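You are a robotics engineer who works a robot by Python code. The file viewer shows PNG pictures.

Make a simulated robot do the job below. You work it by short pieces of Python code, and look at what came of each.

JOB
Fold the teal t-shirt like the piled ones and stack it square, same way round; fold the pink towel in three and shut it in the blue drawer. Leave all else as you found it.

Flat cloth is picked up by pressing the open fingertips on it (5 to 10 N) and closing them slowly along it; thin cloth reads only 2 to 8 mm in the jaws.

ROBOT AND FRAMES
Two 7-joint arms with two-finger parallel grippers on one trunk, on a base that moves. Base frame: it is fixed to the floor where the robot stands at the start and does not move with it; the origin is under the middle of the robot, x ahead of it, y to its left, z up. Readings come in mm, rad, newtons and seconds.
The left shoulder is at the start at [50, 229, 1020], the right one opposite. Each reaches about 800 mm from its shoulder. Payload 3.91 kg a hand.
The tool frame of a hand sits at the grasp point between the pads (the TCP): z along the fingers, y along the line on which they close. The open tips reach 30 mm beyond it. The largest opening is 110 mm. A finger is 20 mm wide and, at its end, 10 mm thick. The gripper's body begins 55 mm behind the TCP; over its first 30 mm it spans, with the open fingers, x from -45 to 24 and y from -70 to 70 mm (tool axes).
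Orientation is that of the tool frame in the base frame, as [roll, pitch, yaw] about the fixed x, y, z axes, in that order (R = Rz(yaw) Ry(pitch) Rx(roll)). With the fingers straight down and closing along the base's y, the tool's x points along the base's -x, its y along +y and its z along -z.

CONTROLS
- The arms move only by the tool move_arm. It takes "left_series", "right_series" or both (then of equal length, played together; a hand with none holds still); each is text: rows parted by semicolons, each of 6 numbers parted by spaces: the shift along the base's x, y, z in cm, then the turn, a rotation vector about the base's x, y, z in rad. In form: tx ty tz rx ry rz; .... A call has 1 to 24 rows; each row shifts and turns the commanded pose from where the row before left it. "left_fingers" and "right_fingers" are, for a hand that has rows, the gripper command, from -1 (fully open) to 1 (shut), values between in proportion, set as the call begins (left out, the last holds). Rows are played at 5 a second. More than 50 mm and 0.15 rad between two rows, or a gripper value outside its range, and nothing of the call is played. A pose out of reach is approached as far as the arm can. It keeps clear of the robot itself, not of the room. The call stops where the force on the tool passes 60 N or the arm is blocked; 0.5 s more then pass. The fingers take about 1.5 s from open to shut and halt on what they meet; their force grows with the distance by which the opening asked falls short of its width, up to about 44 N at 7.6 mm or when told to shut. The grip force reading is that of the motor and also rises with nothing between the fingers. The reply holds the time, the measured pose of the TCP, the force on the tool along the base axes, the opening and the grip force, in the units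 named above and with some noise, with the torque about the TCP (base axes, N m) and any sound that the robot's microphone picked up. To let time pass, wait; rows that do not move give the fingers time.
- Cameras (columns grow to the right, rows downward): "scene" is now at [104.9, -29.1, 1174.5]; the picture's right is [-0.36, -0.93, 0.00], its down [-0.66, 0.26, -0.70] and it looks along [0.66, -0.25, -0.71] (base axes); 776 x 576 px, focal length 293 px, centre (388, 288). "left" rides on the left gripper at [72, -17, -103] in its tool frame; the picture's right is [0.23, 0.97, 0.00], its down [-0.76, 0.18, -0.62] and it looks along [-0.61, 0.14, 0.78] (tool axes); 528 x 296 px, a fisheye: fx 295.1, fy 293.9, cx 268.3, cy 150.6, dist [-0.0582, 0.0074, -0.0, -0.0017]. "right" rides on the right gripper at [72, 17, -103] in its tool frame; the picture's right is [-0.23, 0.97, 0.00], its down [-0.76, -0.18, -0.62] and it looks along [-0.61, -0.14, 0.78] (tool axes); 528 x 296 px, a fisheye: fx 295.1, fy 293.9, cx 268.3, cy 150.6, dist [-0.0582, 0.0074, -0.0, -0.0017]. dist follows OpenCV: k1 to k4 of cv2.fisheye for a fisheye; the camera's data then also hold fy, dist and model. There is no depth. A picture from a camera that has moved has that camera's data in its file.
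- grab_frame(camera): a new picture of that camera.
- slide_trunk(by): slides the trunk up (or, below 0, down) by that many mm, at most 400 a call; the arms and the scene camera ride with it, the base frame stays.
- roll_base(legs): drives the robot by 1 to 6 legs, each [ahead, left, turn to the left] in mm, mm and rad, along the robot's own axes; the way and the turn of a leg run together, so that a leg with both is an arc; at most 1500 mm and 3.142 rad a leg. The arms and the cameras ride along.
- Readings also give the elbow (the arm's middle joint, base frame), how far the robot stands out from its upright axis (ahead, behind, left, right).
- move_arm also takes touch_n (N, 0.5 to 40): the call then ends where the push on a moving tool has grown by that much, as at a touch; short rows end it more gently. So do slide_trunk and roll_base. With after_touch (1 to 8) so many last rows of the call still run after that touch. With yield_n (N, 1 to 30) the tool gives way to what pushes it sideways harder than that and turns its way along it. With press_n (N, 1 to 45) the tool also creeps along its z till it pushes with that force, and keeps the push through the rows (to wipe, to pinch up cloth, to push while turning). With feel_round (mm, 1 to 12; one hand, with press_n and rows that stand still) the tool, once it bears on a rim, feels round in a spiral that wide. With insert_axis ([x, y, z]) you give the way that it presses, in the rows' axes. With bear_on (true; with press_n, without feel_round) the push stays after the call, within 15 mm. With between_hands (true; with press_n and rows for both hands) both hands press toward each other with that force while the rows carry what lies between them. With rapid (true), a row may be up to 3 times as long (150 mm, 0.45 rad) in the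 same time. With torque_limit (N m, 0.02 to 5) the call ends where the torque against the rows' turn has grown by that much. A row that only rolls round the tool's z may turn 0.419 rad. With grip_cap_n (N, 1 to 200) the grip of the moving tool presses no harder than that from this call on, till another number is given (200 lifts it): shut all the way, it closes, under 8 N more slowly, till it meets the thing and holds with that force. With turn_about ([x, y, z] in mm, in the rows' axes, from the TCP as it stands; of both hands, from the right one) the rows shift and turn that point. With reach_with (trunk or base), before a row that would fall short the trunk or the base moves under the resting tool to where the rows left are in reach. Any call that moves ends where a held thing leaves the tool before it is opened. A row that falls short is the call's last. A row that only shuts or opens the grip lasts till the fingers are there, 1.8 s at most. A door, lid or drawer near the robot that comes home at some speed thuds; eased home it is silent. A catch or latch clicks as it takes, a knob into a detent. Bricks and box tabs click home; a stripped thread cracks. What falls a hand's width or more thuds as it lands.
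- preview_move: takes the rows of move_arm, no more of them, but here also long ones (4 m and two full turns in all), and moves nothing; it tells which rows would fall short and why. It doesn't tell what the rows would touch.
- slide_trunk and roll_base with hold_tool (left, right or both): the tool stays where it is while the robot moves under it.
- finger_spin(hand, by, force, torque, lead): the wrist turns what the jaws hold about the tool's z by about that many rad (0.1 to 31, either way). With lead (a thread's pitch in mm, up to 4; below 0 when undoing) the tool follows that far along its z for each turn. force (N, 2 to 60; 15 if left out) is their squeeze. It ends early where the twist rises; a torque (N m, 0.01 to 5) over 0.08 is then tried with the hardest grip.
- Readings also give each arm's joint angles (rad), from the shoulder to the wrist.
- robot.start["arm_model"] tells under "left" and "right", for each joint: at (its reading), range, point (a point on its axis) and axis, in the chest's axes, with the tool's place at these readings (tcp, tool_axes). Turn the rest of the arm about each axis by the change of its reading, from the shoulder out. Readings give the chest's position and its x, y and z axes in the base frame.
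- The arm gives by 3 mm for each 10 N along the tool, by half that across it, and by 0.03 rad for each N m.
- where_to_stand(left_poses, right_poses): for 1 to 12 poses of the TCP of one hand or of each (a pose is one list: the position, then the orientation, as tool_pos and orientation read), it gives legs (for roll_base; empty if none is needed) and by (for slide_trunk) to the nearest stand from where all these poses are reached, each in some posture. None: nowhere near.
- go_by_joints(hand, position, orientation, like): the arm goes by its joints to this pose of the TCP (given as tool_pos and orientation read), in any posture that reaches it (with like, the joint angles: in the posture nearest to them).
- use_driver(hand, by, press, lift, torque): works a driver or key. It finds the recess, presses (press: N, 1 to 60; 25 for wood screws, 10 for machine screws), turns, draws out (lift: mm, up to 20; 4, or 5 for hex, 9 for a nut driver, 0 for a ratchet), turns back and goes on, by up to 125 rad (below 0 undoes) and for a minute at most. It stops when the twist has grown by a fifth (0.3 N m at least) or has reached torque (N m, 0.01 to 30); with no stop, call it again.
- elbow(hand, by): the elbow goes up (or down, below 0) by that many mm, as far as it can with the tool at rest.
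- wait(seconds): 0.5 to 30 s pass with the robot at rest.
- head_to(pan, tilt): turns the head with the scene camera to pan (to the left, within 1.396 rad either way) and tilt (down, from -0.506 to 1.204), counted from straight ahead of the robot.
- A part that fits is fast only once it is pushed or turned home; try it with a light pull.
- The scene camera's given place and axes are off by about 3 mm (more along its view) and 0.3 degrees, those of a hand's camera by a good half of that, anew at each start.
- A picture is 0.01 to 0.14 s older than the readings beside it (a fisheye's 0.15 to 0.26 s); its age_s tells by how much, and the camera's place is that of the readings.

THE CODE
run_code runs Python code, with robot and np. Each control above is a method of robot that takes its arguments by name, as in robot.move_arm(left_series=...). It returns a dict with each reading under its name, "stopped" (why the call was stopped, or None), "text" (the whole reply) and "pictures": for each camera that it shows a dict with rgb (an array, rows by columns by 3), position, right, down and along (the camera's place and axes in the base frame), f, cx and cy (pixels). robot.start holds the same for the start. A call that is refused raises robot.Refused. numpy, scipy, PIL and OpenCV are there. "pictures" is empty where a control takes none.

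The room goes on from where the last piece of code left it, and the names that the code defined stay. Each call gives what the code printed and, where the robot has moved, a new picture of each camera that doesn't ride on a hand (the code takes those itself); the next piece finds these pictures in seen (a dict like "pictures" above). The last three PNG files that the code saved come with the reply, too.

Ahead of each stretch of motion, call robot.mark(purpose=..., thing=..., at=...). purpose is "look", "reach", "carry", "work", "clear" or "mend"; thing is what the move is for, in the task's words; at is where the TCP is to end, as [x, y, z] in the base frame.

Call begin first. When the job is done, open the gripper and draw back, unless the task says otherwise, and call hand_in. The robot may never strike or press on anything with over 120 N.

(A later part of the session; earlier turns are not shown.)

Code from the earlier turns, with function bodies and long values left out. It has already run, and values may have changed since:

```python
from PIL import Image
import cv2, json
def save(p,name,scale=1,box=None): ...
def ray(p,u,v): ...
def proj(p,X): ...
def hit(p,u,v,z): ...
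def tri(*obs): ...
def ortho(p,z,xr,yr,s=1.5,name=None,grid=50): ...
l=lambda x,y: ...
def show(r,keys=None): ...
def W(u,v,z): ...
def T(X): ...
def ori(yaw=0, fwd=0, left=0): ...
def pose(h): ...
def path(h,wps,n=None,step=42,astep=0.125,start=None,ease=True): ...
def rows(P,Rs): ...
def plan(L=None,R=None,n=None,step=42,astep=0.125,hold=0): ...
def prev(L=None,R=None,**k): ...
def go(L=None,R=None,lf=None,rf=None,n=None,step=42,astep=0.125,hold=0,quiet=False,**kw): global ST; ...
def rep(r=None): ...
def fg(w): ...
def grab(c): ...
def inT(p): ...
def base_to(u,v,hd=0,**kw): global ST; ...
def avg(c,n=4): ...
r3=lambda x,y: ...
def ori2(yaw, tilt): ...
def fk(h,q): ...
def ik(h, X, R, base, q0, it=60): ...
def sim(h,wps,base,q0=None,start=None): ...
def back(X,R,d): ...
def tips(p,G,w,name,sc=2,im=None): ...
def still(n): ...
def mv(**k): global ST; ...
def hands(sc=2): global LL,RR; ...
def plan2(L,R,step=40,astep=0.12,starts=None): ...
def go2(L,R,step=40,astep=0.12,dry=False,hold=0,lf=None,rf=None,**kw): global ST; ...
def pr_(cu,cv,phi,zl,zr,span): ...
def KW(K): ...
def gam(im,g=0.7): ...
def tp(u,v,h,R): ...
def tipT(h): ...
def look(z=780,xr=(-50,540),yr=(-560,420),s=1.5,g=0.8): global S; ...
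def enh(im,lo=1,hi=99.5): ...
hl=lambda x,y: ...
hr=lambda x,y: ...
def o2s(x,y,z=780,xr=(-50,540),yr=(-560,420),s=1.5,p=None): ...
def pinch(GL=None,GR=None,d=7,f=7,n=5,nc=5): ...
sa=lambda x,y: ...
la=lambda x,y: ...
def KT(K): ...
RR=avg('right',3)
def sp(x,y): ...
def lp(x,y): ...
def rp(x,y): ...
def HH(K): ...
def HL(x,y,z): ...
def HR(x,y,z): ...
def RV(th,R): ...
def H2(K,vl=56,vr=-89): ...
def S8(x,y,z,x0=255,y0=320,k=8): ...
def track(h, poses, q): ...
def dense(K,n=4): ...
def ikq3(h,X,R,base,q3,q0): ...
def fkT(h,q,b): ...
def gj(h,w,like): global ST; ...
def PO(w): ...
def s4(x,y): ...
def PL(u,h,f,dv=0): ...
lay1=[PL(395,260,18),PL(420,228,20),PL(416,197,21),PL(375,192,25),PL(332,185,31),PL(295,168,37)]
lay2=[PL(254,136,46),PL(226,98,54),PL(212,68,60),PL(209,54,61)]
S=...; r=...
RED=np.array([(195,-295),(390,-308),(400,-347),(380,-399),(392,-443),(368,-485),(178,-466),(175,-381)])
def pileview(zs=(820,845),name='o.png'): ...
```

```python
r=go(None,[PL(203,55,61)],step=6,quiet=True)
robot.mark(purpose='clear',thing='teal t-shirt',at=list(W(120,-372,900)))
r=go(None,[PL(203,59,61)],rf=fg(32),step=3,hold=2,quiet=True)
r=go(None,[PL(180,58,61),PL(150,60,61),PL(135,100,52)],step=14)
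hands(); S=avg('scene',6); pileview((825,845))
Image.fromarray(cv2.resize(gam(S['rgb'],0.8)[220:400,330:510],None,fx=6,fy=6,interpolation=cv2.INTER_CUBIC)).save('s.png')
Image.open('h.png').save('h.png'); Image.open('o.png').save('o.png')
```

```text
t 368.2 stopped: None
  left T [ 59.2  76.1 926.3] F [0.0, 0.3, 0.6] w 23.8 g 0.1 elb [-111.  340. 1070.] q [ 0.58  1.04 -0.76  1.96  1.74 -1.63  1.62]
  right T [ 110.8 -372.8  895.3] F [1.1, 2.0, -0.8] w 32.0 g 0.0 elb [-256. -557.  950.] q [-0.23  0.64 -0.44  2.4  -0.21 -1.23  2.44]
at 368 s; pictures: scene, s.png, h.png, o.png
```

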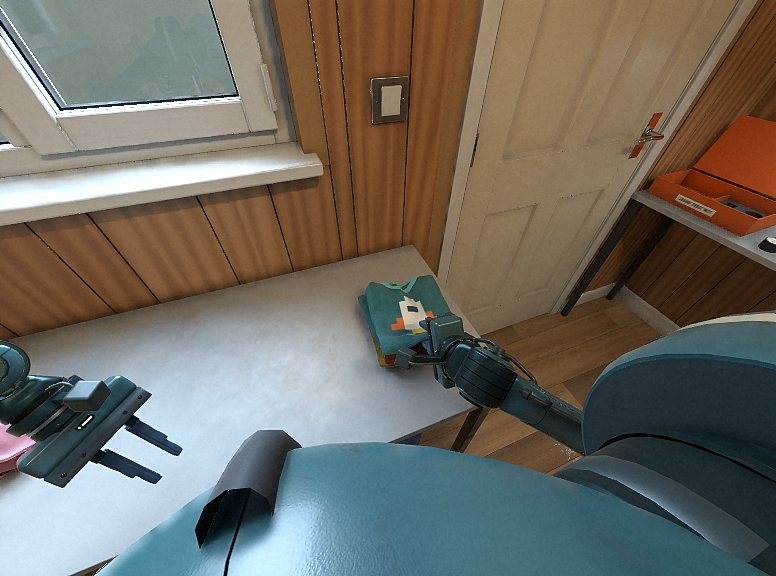

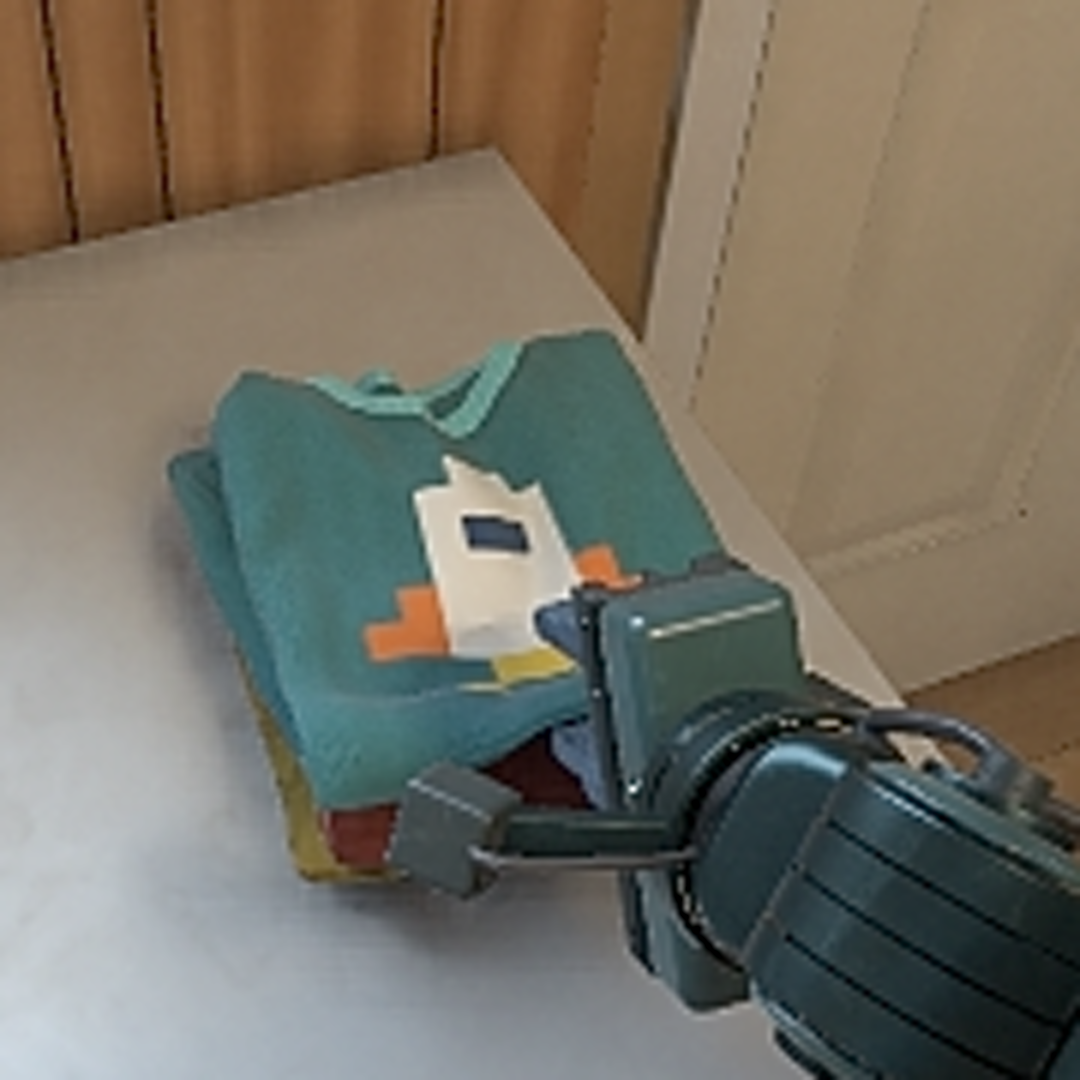

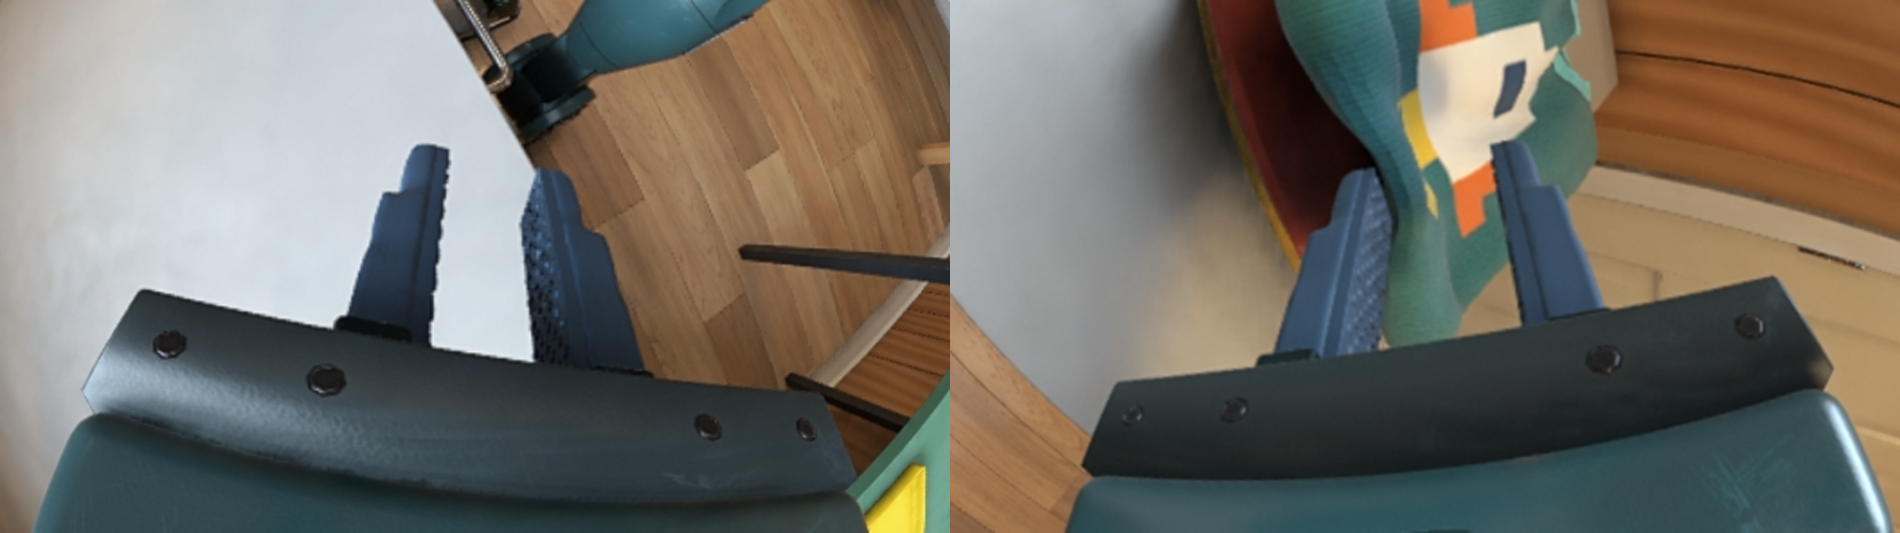

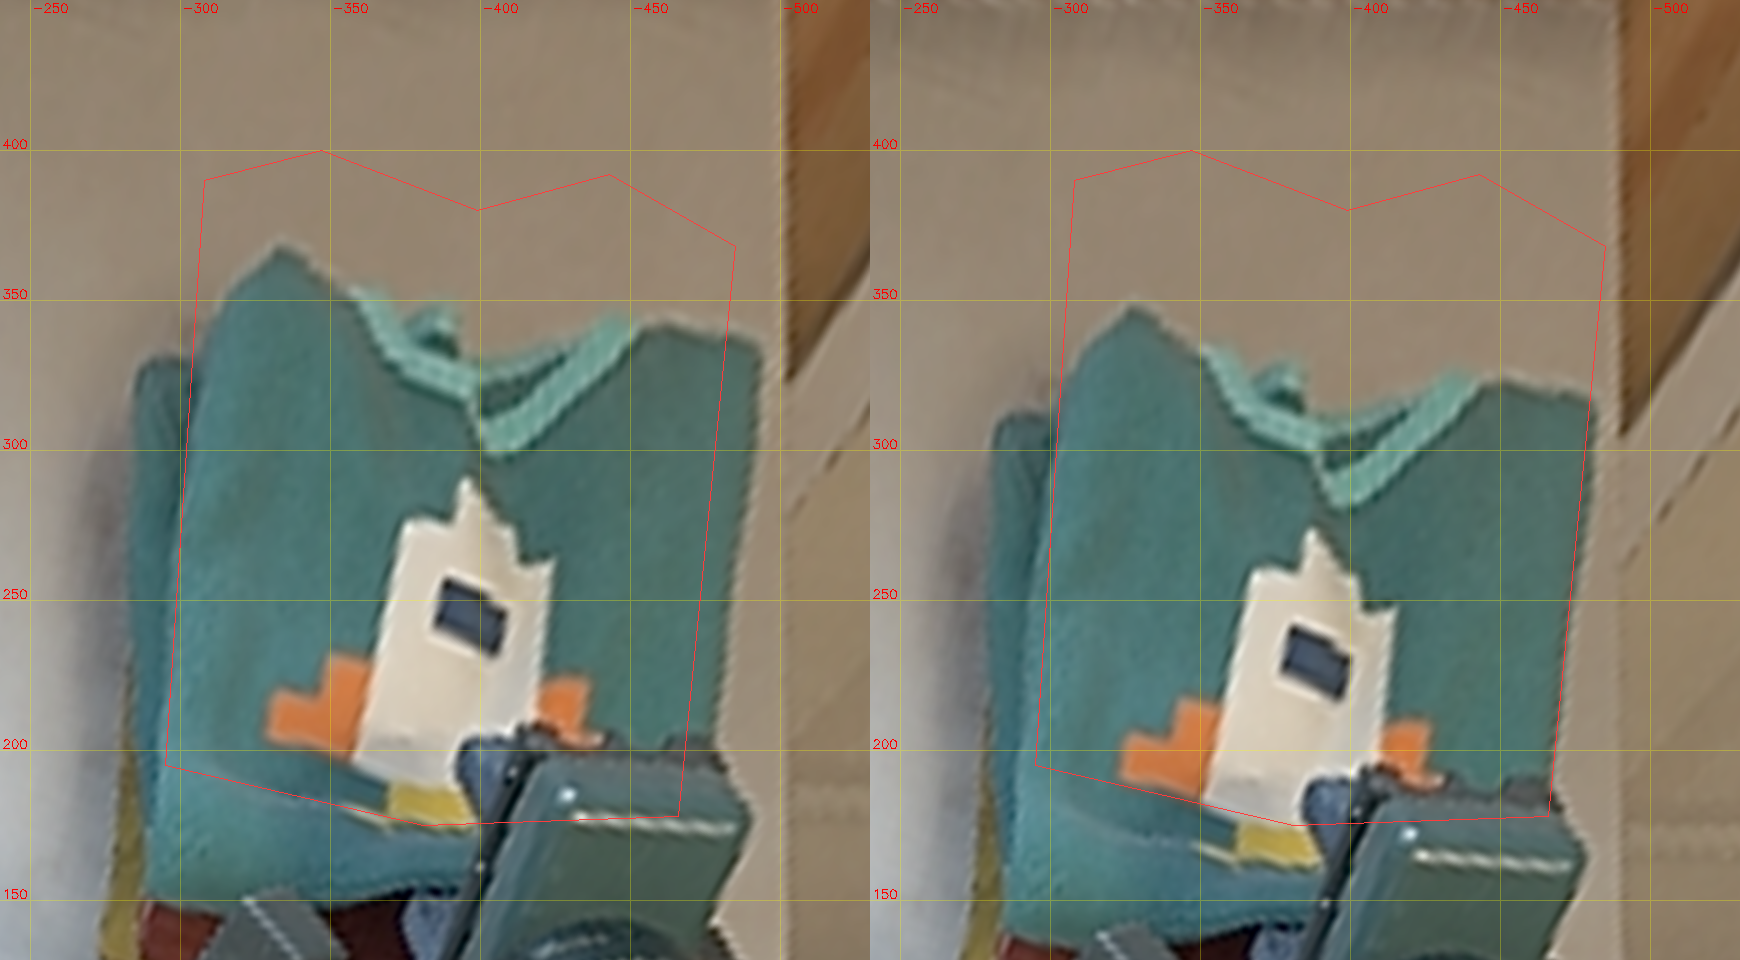

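```python
robot.mark(purpose='mend',thing='pile of t-shirts',at=list(W(255,-385,890)))
rel=[PL(131,93,33),PL(124,87,14),PL(112,92,10),PL(112,125,10)]
r=prev(None,rel)
if 'every row' in r['text']:
    r=go(None,rel,step=14,astep=0.11)
    hands(); S=avg('scene',6)
    Image.fromarray(cv2.resize(gam(S['rgb'],0.8)[220:400,330:510],None,fx=6,fy=6,interpolation=cv2.INTER_CUBIC)).save('s.png')
```

```text
rows 7 every row is in reach
t 370.8 stopped: None
  left T [ 59.1  76.1 926.4] F [-0.1, 0.5, 0.6] w 23.8 g 0.1 elb [-111.  340. 1070.] q [ 0.58  1.04 -0.76  1.96  1.74 -1.63  1.62]
  right T [ 106.9 -373.8  932.6] F [0.1, 0.2, -0.2] w 32.0 g 0.1 elb [-106. -562.  975.] q [ 0.38  0.66 -0.47  2.24  0.74 -2.01  2.46]
at 371 s; pictures: scene, h.png, s.png
```

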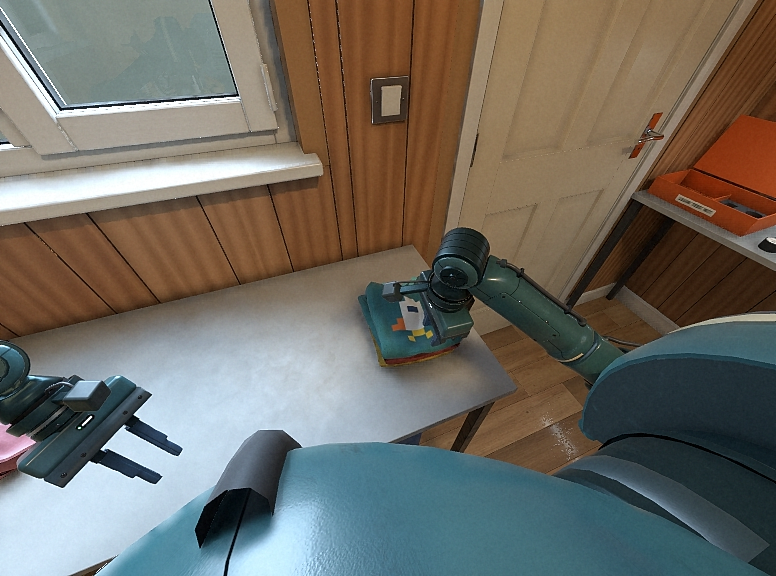

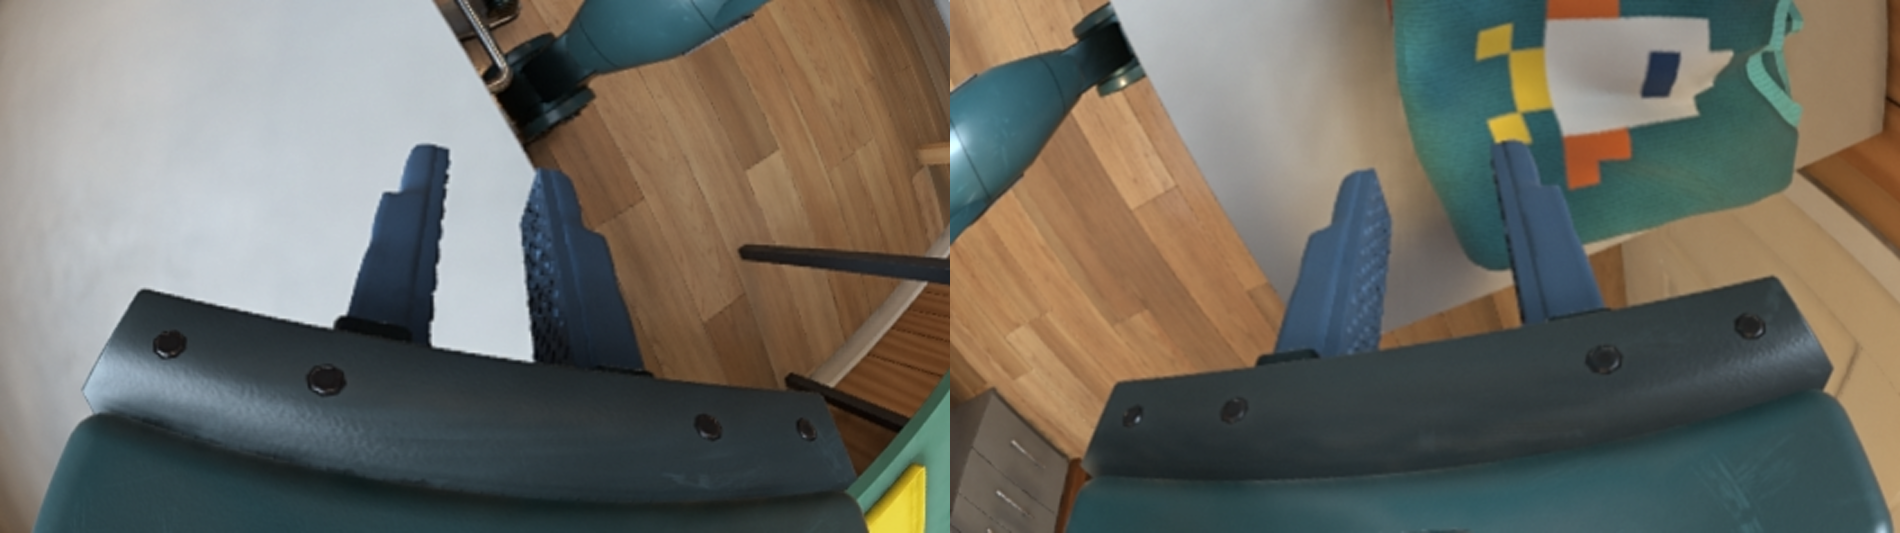

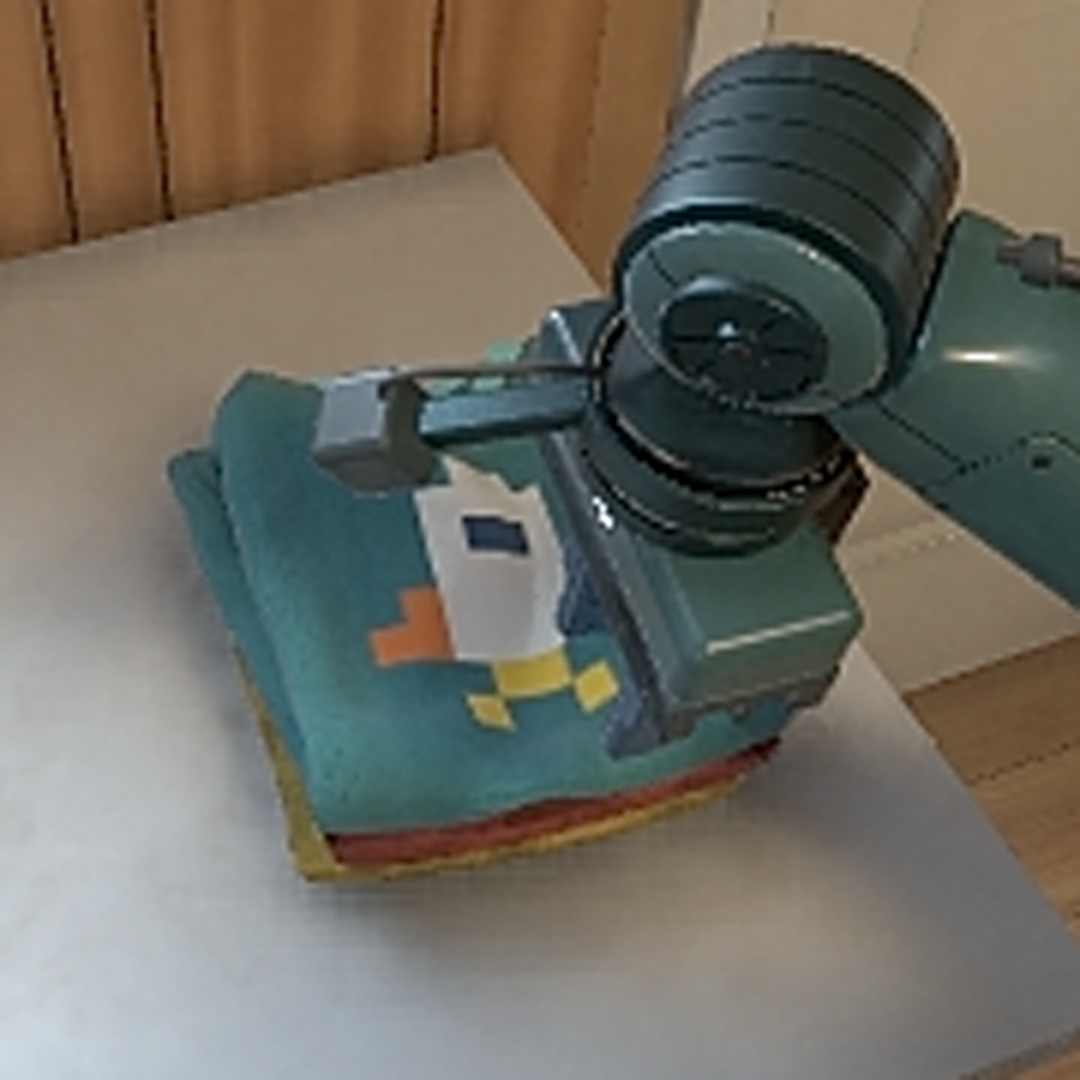

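```python
def s6(x,y): return (S,330+(x+.5)/6-.5,220+(y+.5)/6-.5)
print('mustard NL before',T(hit(*s6(272,752),788)).round(),'now',T(hit(*s6(305,880),788)).round())
print('red NR before',T(hit(S,300+600/4,130+778/4,813)).round(),'now',T(hit(*s6(780,745),813)).round())
print('mustard NR before',T(hit(S,300+572/4,130+810/4,790)).round(),'now',T(hit(*s6(735,795),790)).round())
for n,a,b in (('window TL',(463,518),(1680,52)),('window BR',(530,550),(1642,96)),('nose',(447,458),(1733,52)),('yellowL',(490,712),(1495,42)),('yellowR',(597,685),(1510,128)),('body BL',(455,660),(1549,20)),('body TL',(415,492),(1708,18)),('body BR',(565,648),(1563,135))):
    X,e=tri(s6(*a),(RR,*hr(*b))); print(n,T(X).round(),e)
```

```text
mustard NL before [ 203. -287.  788.] now [ 148. -281.  788.]
red NR before [ 177. -464.  813.] now [ 123. -457.  813.]
mustard NR before [ 177. -449.  790.] now [ 122. -442.  790.]
window TL [ 208. -364.  887.] [0.2, 0.2]
window BR [ 202. -389.  865.] [0.6, 0.6]
nose [ 219. -362.  906.] [1.2, 1.2]
yellowL [ 153. -354.  848.] [1.7, 1.7]
yellowR [ 149. -391.  850.] [0.1, 0.1]
body BL [ 174. -350.  854.] [1.8, 1.8]
body TL [ 196. -341.  922.] [0.9, 0.9]
body BR [ 163. -389.  863.] [5.9, 5.9]
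at 371 s; pictures: none, as the robot has not moved
```

```python
OP=ori(-5,8,0)
w=[tp(170,-378,135,ori(-50,10,0)),tp(248,-388,128,OP)]
r=prev(None,w+[tp(250,-388,25,OP),tp(305,-394,25,OP)])
r=go(None,w,rf=fg(88),step=30)
hands(); tips(RR,tp(250,-388,70,OP),88,'b.png',3)
```

```text
rows 18 every row is in reach
t 373.8 stopped: None
  left T [ 59.3  76.2 926.2] F [-0.1, 0.4, 0.8] w 23.8 g 0.0 elb [-111.  340. 1070.] q [ 0.58  1.04 -0.76  1.96  1.74 -1.63  1.62]
  right T [ 245.1 -387.   935.2] F [0.1, 0.0, -0.3] w 88.4 g 0.0 elb [ -10. -573. 1071.] q [ 0.96  0.72 -0.94  1.66  1.04 -1.68  0.82]
at 374 s; pictures: scene, h.png, b.png
```

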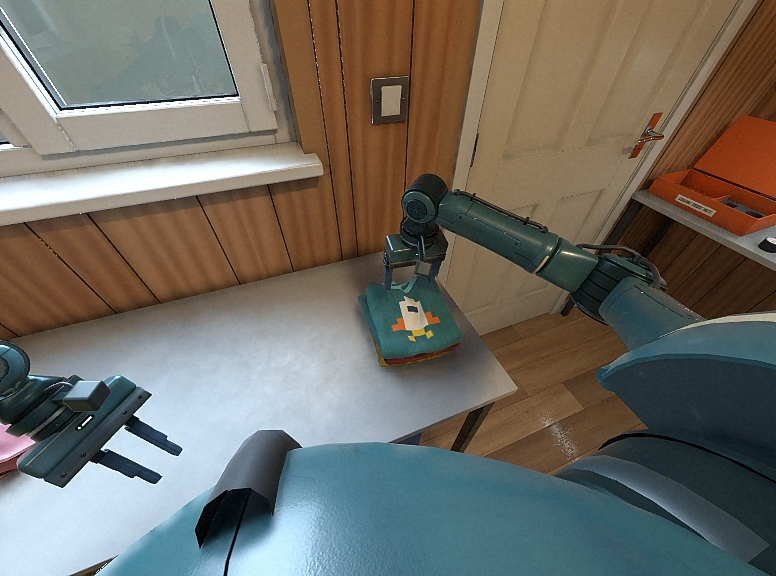

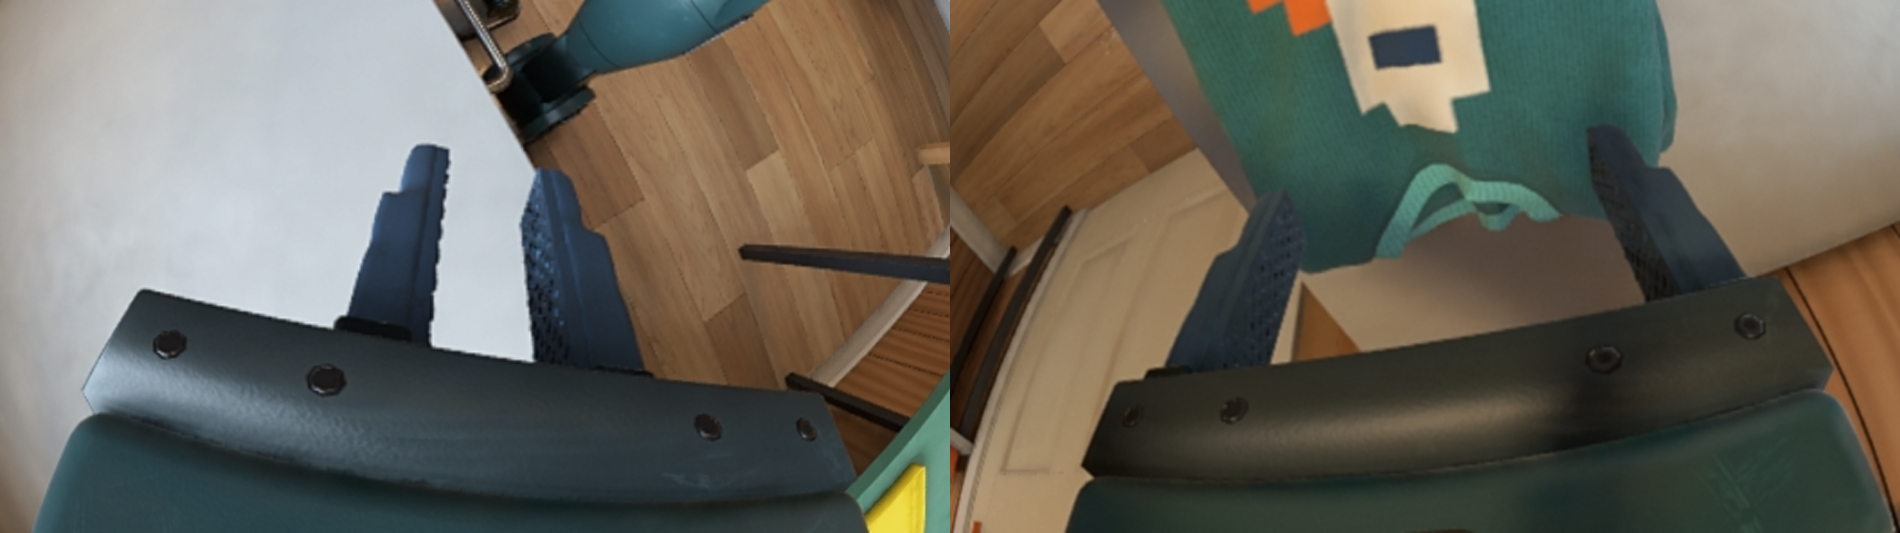

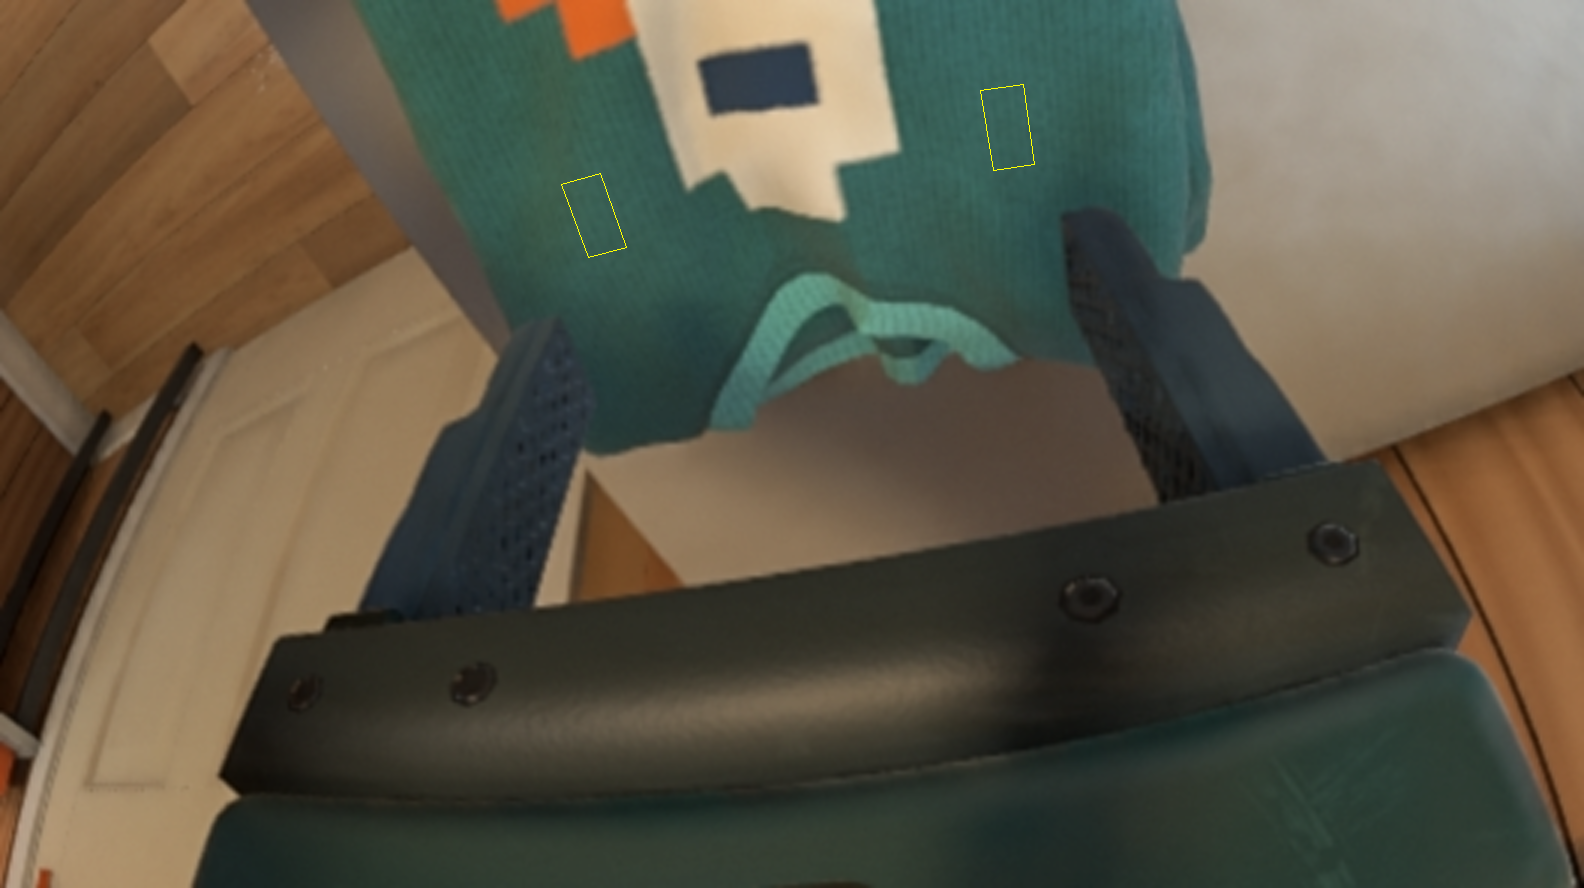

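```python
S=avg('scene',6)
def r3(x,y): return (RR,(x+.5)/3-.5,(y+.5)/3-.5)
for n,a,b in (('window TL',(463,518),(818,103)),('window BR',(530,550),(698,60)),('nose',(447,458),(845,218)),('body TL',(415,492),(900,150)),('body TR',(541,484),(688,190)),('orangeR',(610,547),(573,58)),('Rshoulder',(610,335),(597,453)),('collarR',(520,342),(712,428)),('collarL',(305,380),(1018,356)),('collar V',(458,436),(812,274)),('hem corner',(168,465),(1205,240))):
    X,e=tri(s6(*a),r3(*b)); print(n,T(X).round(),e)
```

```text
window TL [ 235. -378.  852.] [0.4, 0.4]
window BR [ 221. -400.  840.] [0.5, 0.5]
nose [ 259. -380.  861.] [0.4, 0.4]
body TL [ 249. -364.  857.] [0.6, 0.6]
body TR [ 250. -416.  841.] [1.6, 1.6]
orangeR [ 207. -425.  845.] [0.8, 0.8]
Rshoulder [ 477. -583.  666.] [1.5, 1.5]
collarR [ 286. -421.  886.] [1.0, 1.0]
collarL [ 328. -348.  848.] [2.9, 2.9]
collar V [ 279. -394.  849.] [0.6, 0.6]
hem corner [ 315. -285.  833.] [3.2, 3.2]
at 374 s; pictures: none, as the robot has not moved
```

```python
r=go(None,[tp(250,-388,72,OP)],step=22,quiet=True)
r=go(None,[tp(250,-388,45,OP)],rf=fg(98),step=7,quiet=True)
r=go(None,[tp(250,-388,12,OP)],step=3,touch_n=5)
t_=tipT('right'); print(t_)
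r=go(None,[tp(t_[0]+25,t_[1]-2.5,t_[2],OP)],step=8,hold=1)
S=avg('scene',6)
Image.fromarray(cv2.resize(gam(S['rgb'],0.8)[220:400,330:510],None,fx=6,fy=6,interpolation=cv2.INTER_CUBIC)).save('s.png')
```

```text
t 377.6 stopped: stopped in row 3 (right hand): the force on the tool changed by as much as was asked; the commanded pose now lies on the row's line, as far along as the tool got
  left T [ 58.4  76.2 926.4] F [-0.2, 0.4, 0.6] w 23.8 g 0.0 elb [-111.  340. 1070.] q [ 0.58  1.04 -0.76  1.96  1.74 -1.63  1.62]
  right T [ 246.3 -387.5  858.9] F [-1.2, -0.7, 4.9] w 98.3 g 0.2 elb [ -22. -567. 1047.] q [ 0.85  0.7  -1.01  1.56  0.95 -1.49  0.78]
[ 250.46816187 -387.47780368   51.20242831]
t 379.0 stopped: None
  left T [ 58.5  76.3 926.4] F [-0.1, 0.4, 0.6] w 23.8 g 0.2 elb [-111.  340. 1070.] q [ 0.58  1.04 -0.76  1.96  1.74 -1.63  1.62]
  right T [ 270.1 -390.1  859.1] F [-1.8, 0.8, 4.1] w 98.3 g 0.1 elb [  -9. -554. 1049.] q [ 0.89  0.65 -1.01  1.44  0.96 -1.49  0.72]
at 379 s; pictures: scene, s.png
```

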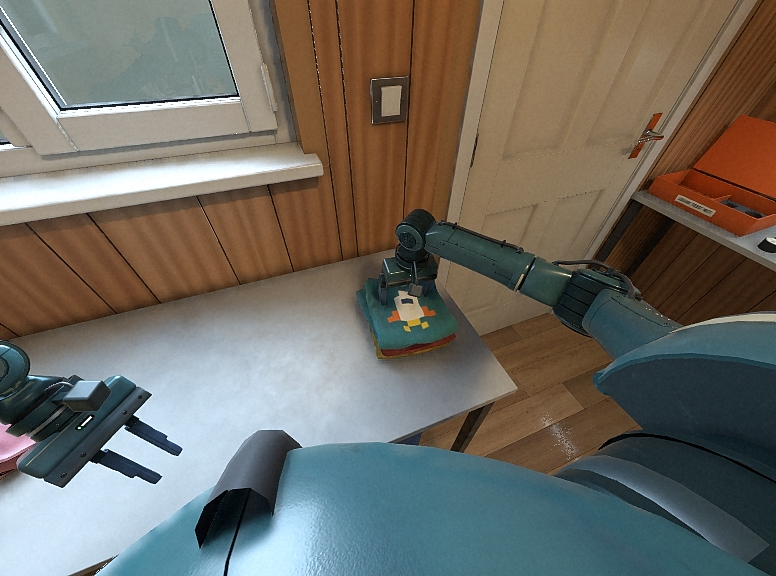

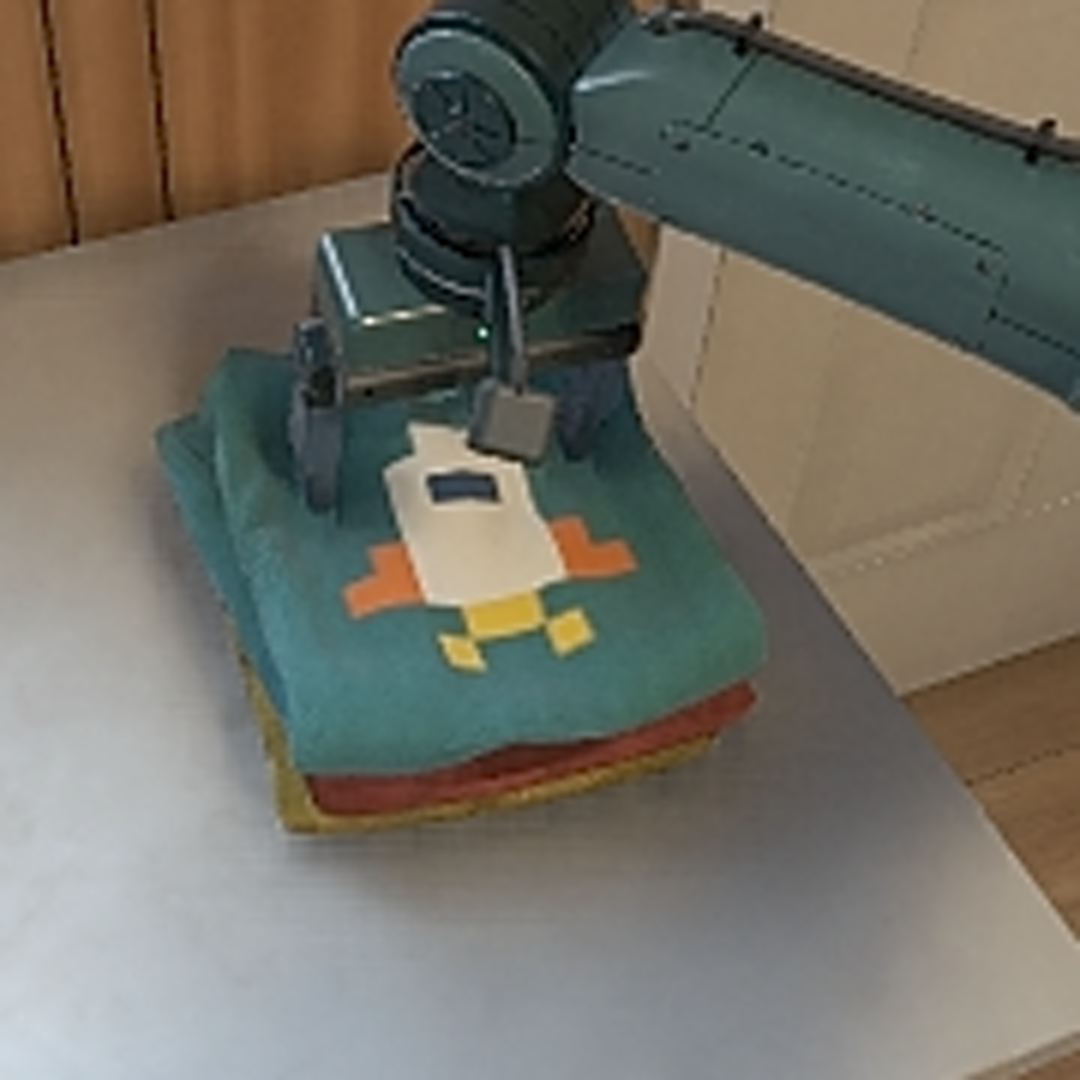

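```python
print('mustard NL now',T(hit(*s6(288,831),788)).round(),'target 203,-287')
t_=tipT('right')
r=go(None,[tp(t_[0]+33,t_[1]-4,t_[2],OP)],step=8,hold=1)
t_=tipT('right')
r=go(None,[tp(t_[0],t_[1],t_[2]+25,OP),tp(t_[0]-12,t_[1],t_[2]+75,OP)],step=18)
hands(); S=avg('scene',6); pileview((813,845))
Image.fromarray(cv2.resize(gam(S['rgb'],0.8)[220:400,330:510],None,fx=6,fy=6,interpolation=cv2.INTER_CUBIC)).save('s.png')
Image.open('h.png').save('h.png'); Image.open('o.png').save('o.png')
```

```text
mustard NL now [ 169. -282.  788.] target 203,-287
t 380.4 stopped: None
  left T [ 58.6  76.2 926.4] F [0.0, 0.3, 0.6] w 23.8 g 0.0 elb [-111.  340. 1070.] q [ 0.58  1.04 -0.76  1.96  1.74 -1.63  1.62]
  right T [ 302.9 -393.4  858.9] F [-2.8, 0.1, 4.6] w 98.3 g 0.0 elb [  11. -533. 1054.] q [ 0.95  0.57 -1.01  1.26  0.96 -1.46  0.63]
t 382.3 stopped: None
  left T [ 59.1  75.9 926.4] F [-0.1, 0.2, 0.6] w 23.8 g 0.1 elb [-111.  340. 1070.] q [ 0.58  1.04 -0.76  1.96  1.74 -1.63  1.62]
  right T [ 292.3 -394.2  931.7] F [0.1, -0.1, -0.3] w 98.3 g 0.0 elb [  12. -549. 1076.] q [ 1.02  0.63 -0.95  1.42  1.01 -1.64  0.69]
at 382 s; pictures: scene, s.png, h.png, o.png
```

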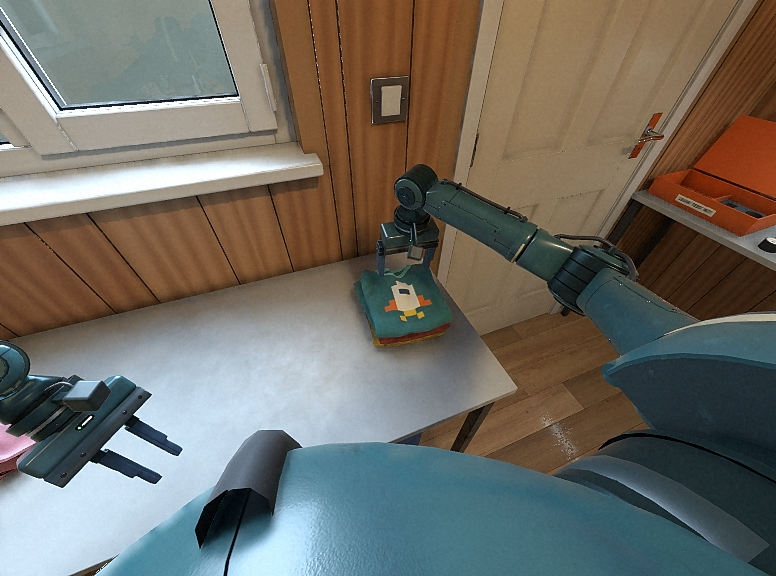

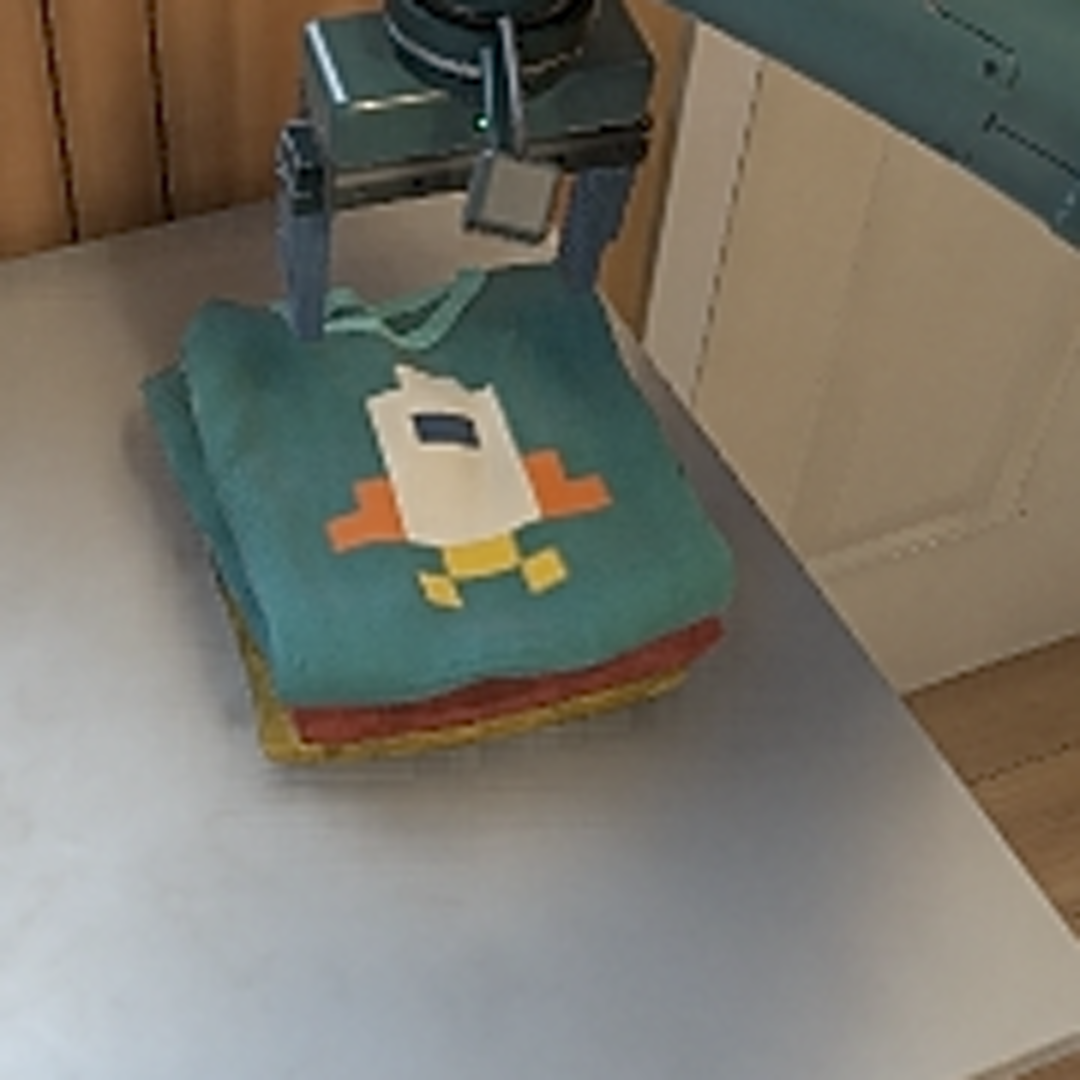

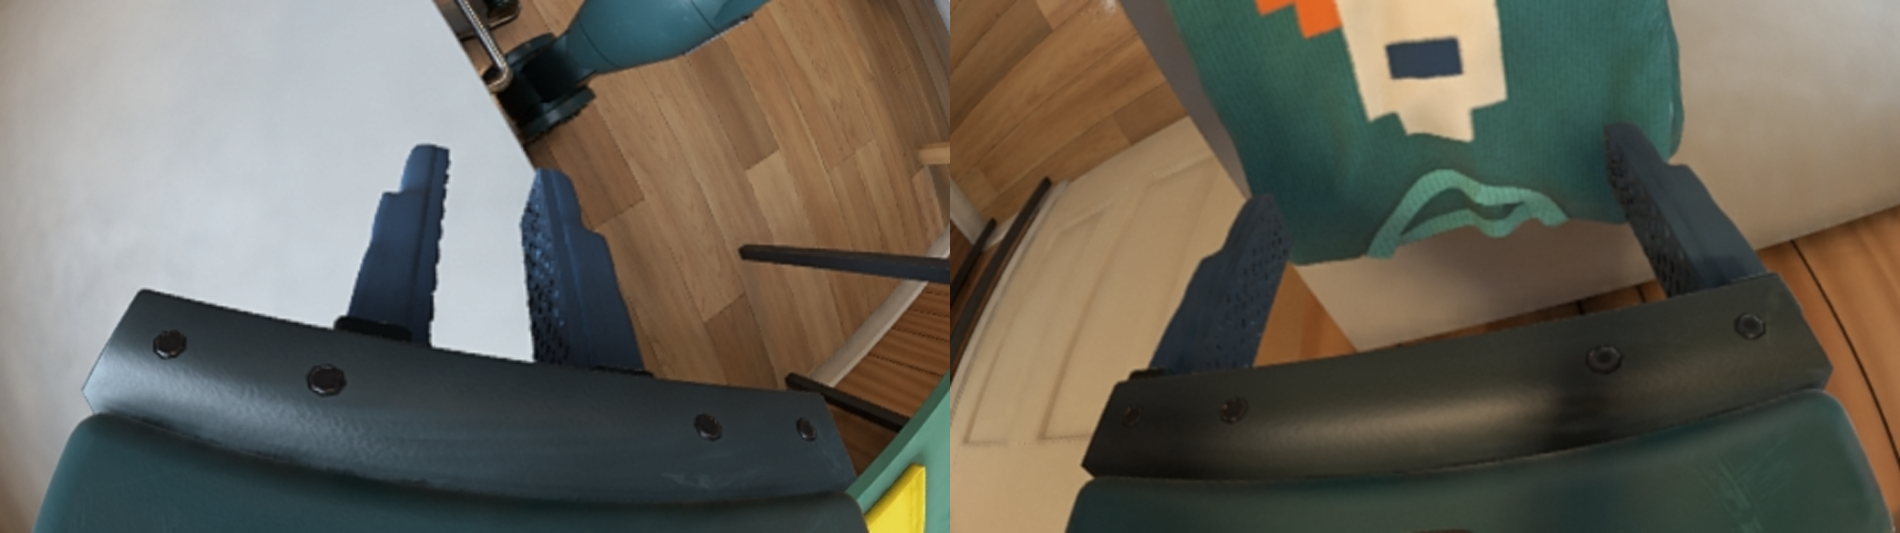

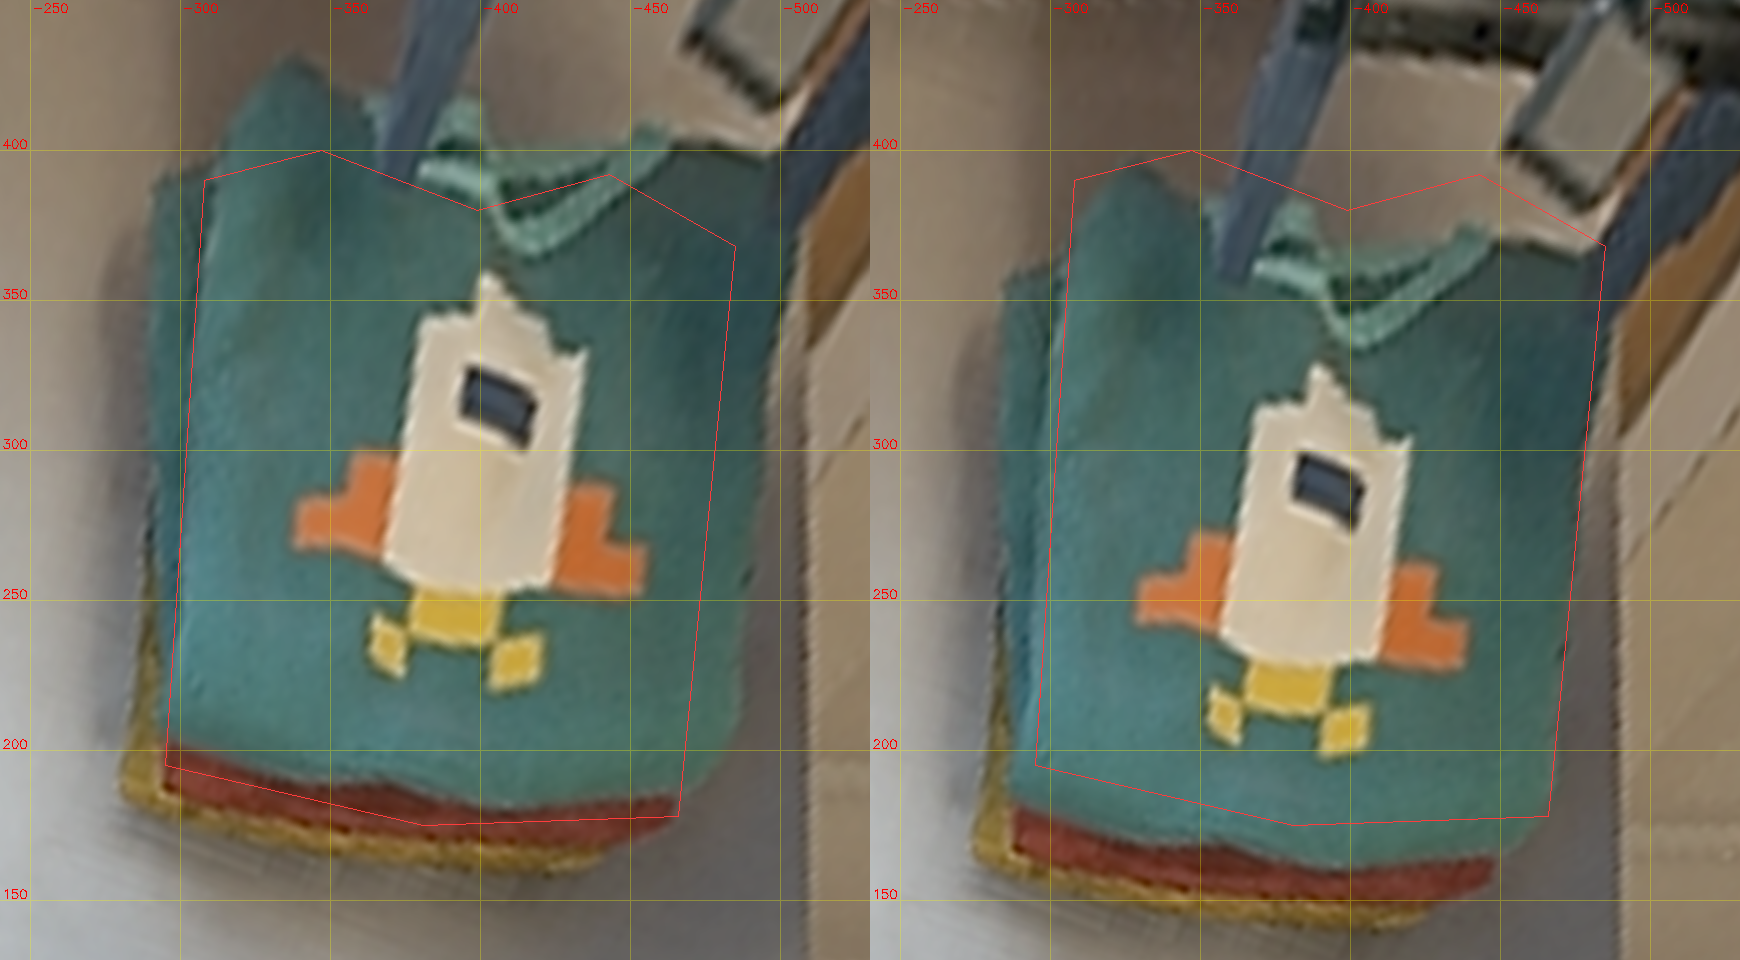

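```python
robot.mark(purpose='work',thing='teal t-shirt',at=list(W(348,-395,860)))
OP2=ori(-5,12,0)
r=go(None,[tp(340,-394,105,OP2),tp(350,-395,85,OP2),tp(350,-395,56,OP2)],rf=fg(106),step=16,quiet=True)
r=go(None,[tp(350,-395,25,OP2)],step=3,touch_n=6); print(tipT('right'))
r=go(None,[tp(350,-395,80,OP2),tp(290,-390,108,OP),tp(208,-382,92,OP),tp(203,-381,52,OP)],rf=fg(100),step=20,quiet=True)
r=go(None,[tp(203,-381,25,OP)],step=3,touch_n=6); print(tipT('right'))
robot.mark(purpose='clear',thing='teal t-shirt',at=list(W(200,-230,890)))
w=[tp(203,-381,85,OP),tp(215,-330,120,ori(-35,8,0)),tp(235,-215,95,ori2(-80,8))]
r=prev(None,w)
r=go(None,w,step=26)
hands(); S=avg('scene',6); pileview((813,845))
Image.fromarray(cv2.resize(gam(S['rgb'],0.8)[220:400,330:510],None,fx=6,fy=6,interpolation=cv2.INTER_CUBIC)).save('s.png')
Image.open('h.png').save('h.png'); Image.open('o.png').save('o.png')
```

```text
t 385.7 stopped: stopped in row 5 (right hand): the force on the tool changed by as much as was asked; the commanded pose now lies on the row's line, as far along as the tool got
  left T [ 58.7  75.9 926.4] F [-0.1, 0.1, 0.5] w 23.8 g 0.0 elb [-111.  340. 1071.] q [ 0.58  1.04 -0.76  1.96  1.74 -1.63  1.62]
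  right T [ 343.3 -394.5  859.3] F [-0.2, -0.2, 2.9] w 106.3 g 0.4 elb [  27. -511. 1060.] q [ 1.    0.49 -1.01  1.09  0.92 -1.36  0.56]
[ 349.50767213 -394.63860666   51.96452888]
t 389.4 stopped: stopped in row 3 (right hand): the force on the tool changed by as much as was asked; the commanded pose now lies on the row's line, as far along as the tool got
  left T [ 58.6  75.9 926.4] F [-0.1, 0.2, 0.5] w 23.8 g 0.0 elb [-111.  340. 1071.] q [ 0.58  1.04 -0.76  1.95  1.74 -1.62  1.61]
  right T [ 199.6 -381.5  858.6] F [-0.2, -0.3, 3.5] w 98.3 g 0.0 elb [ -47. -585. 1042.] q [ 0.76  0.78 -0.99  1.76  0.92 -1.52  0.89]
[ 203.63046338 -381.51679831   50.88198085]
rows 12 every row is in reach
t 392.3 stopped: None
  left T [ 59.   75.8 926.4] F [-0.3, 0.1, 0.6] w 23.8 g 0.0 elb [-111.  339. 1072.] q [ 0.58  1.04 -0.76  1.95  1.74 -1.62  1.61]
  right T [ 233.9 -210.6  901.1] F [-0.5, -0.8, -0.3] w 98.3 g 0.1 elb [  51. -423. 1050.] q [ 1.02  0.2  -1.11  1.36  0.86 -1.84  2.35]
at 392 s; pictures: scene, s.png, h.png, o.png
```

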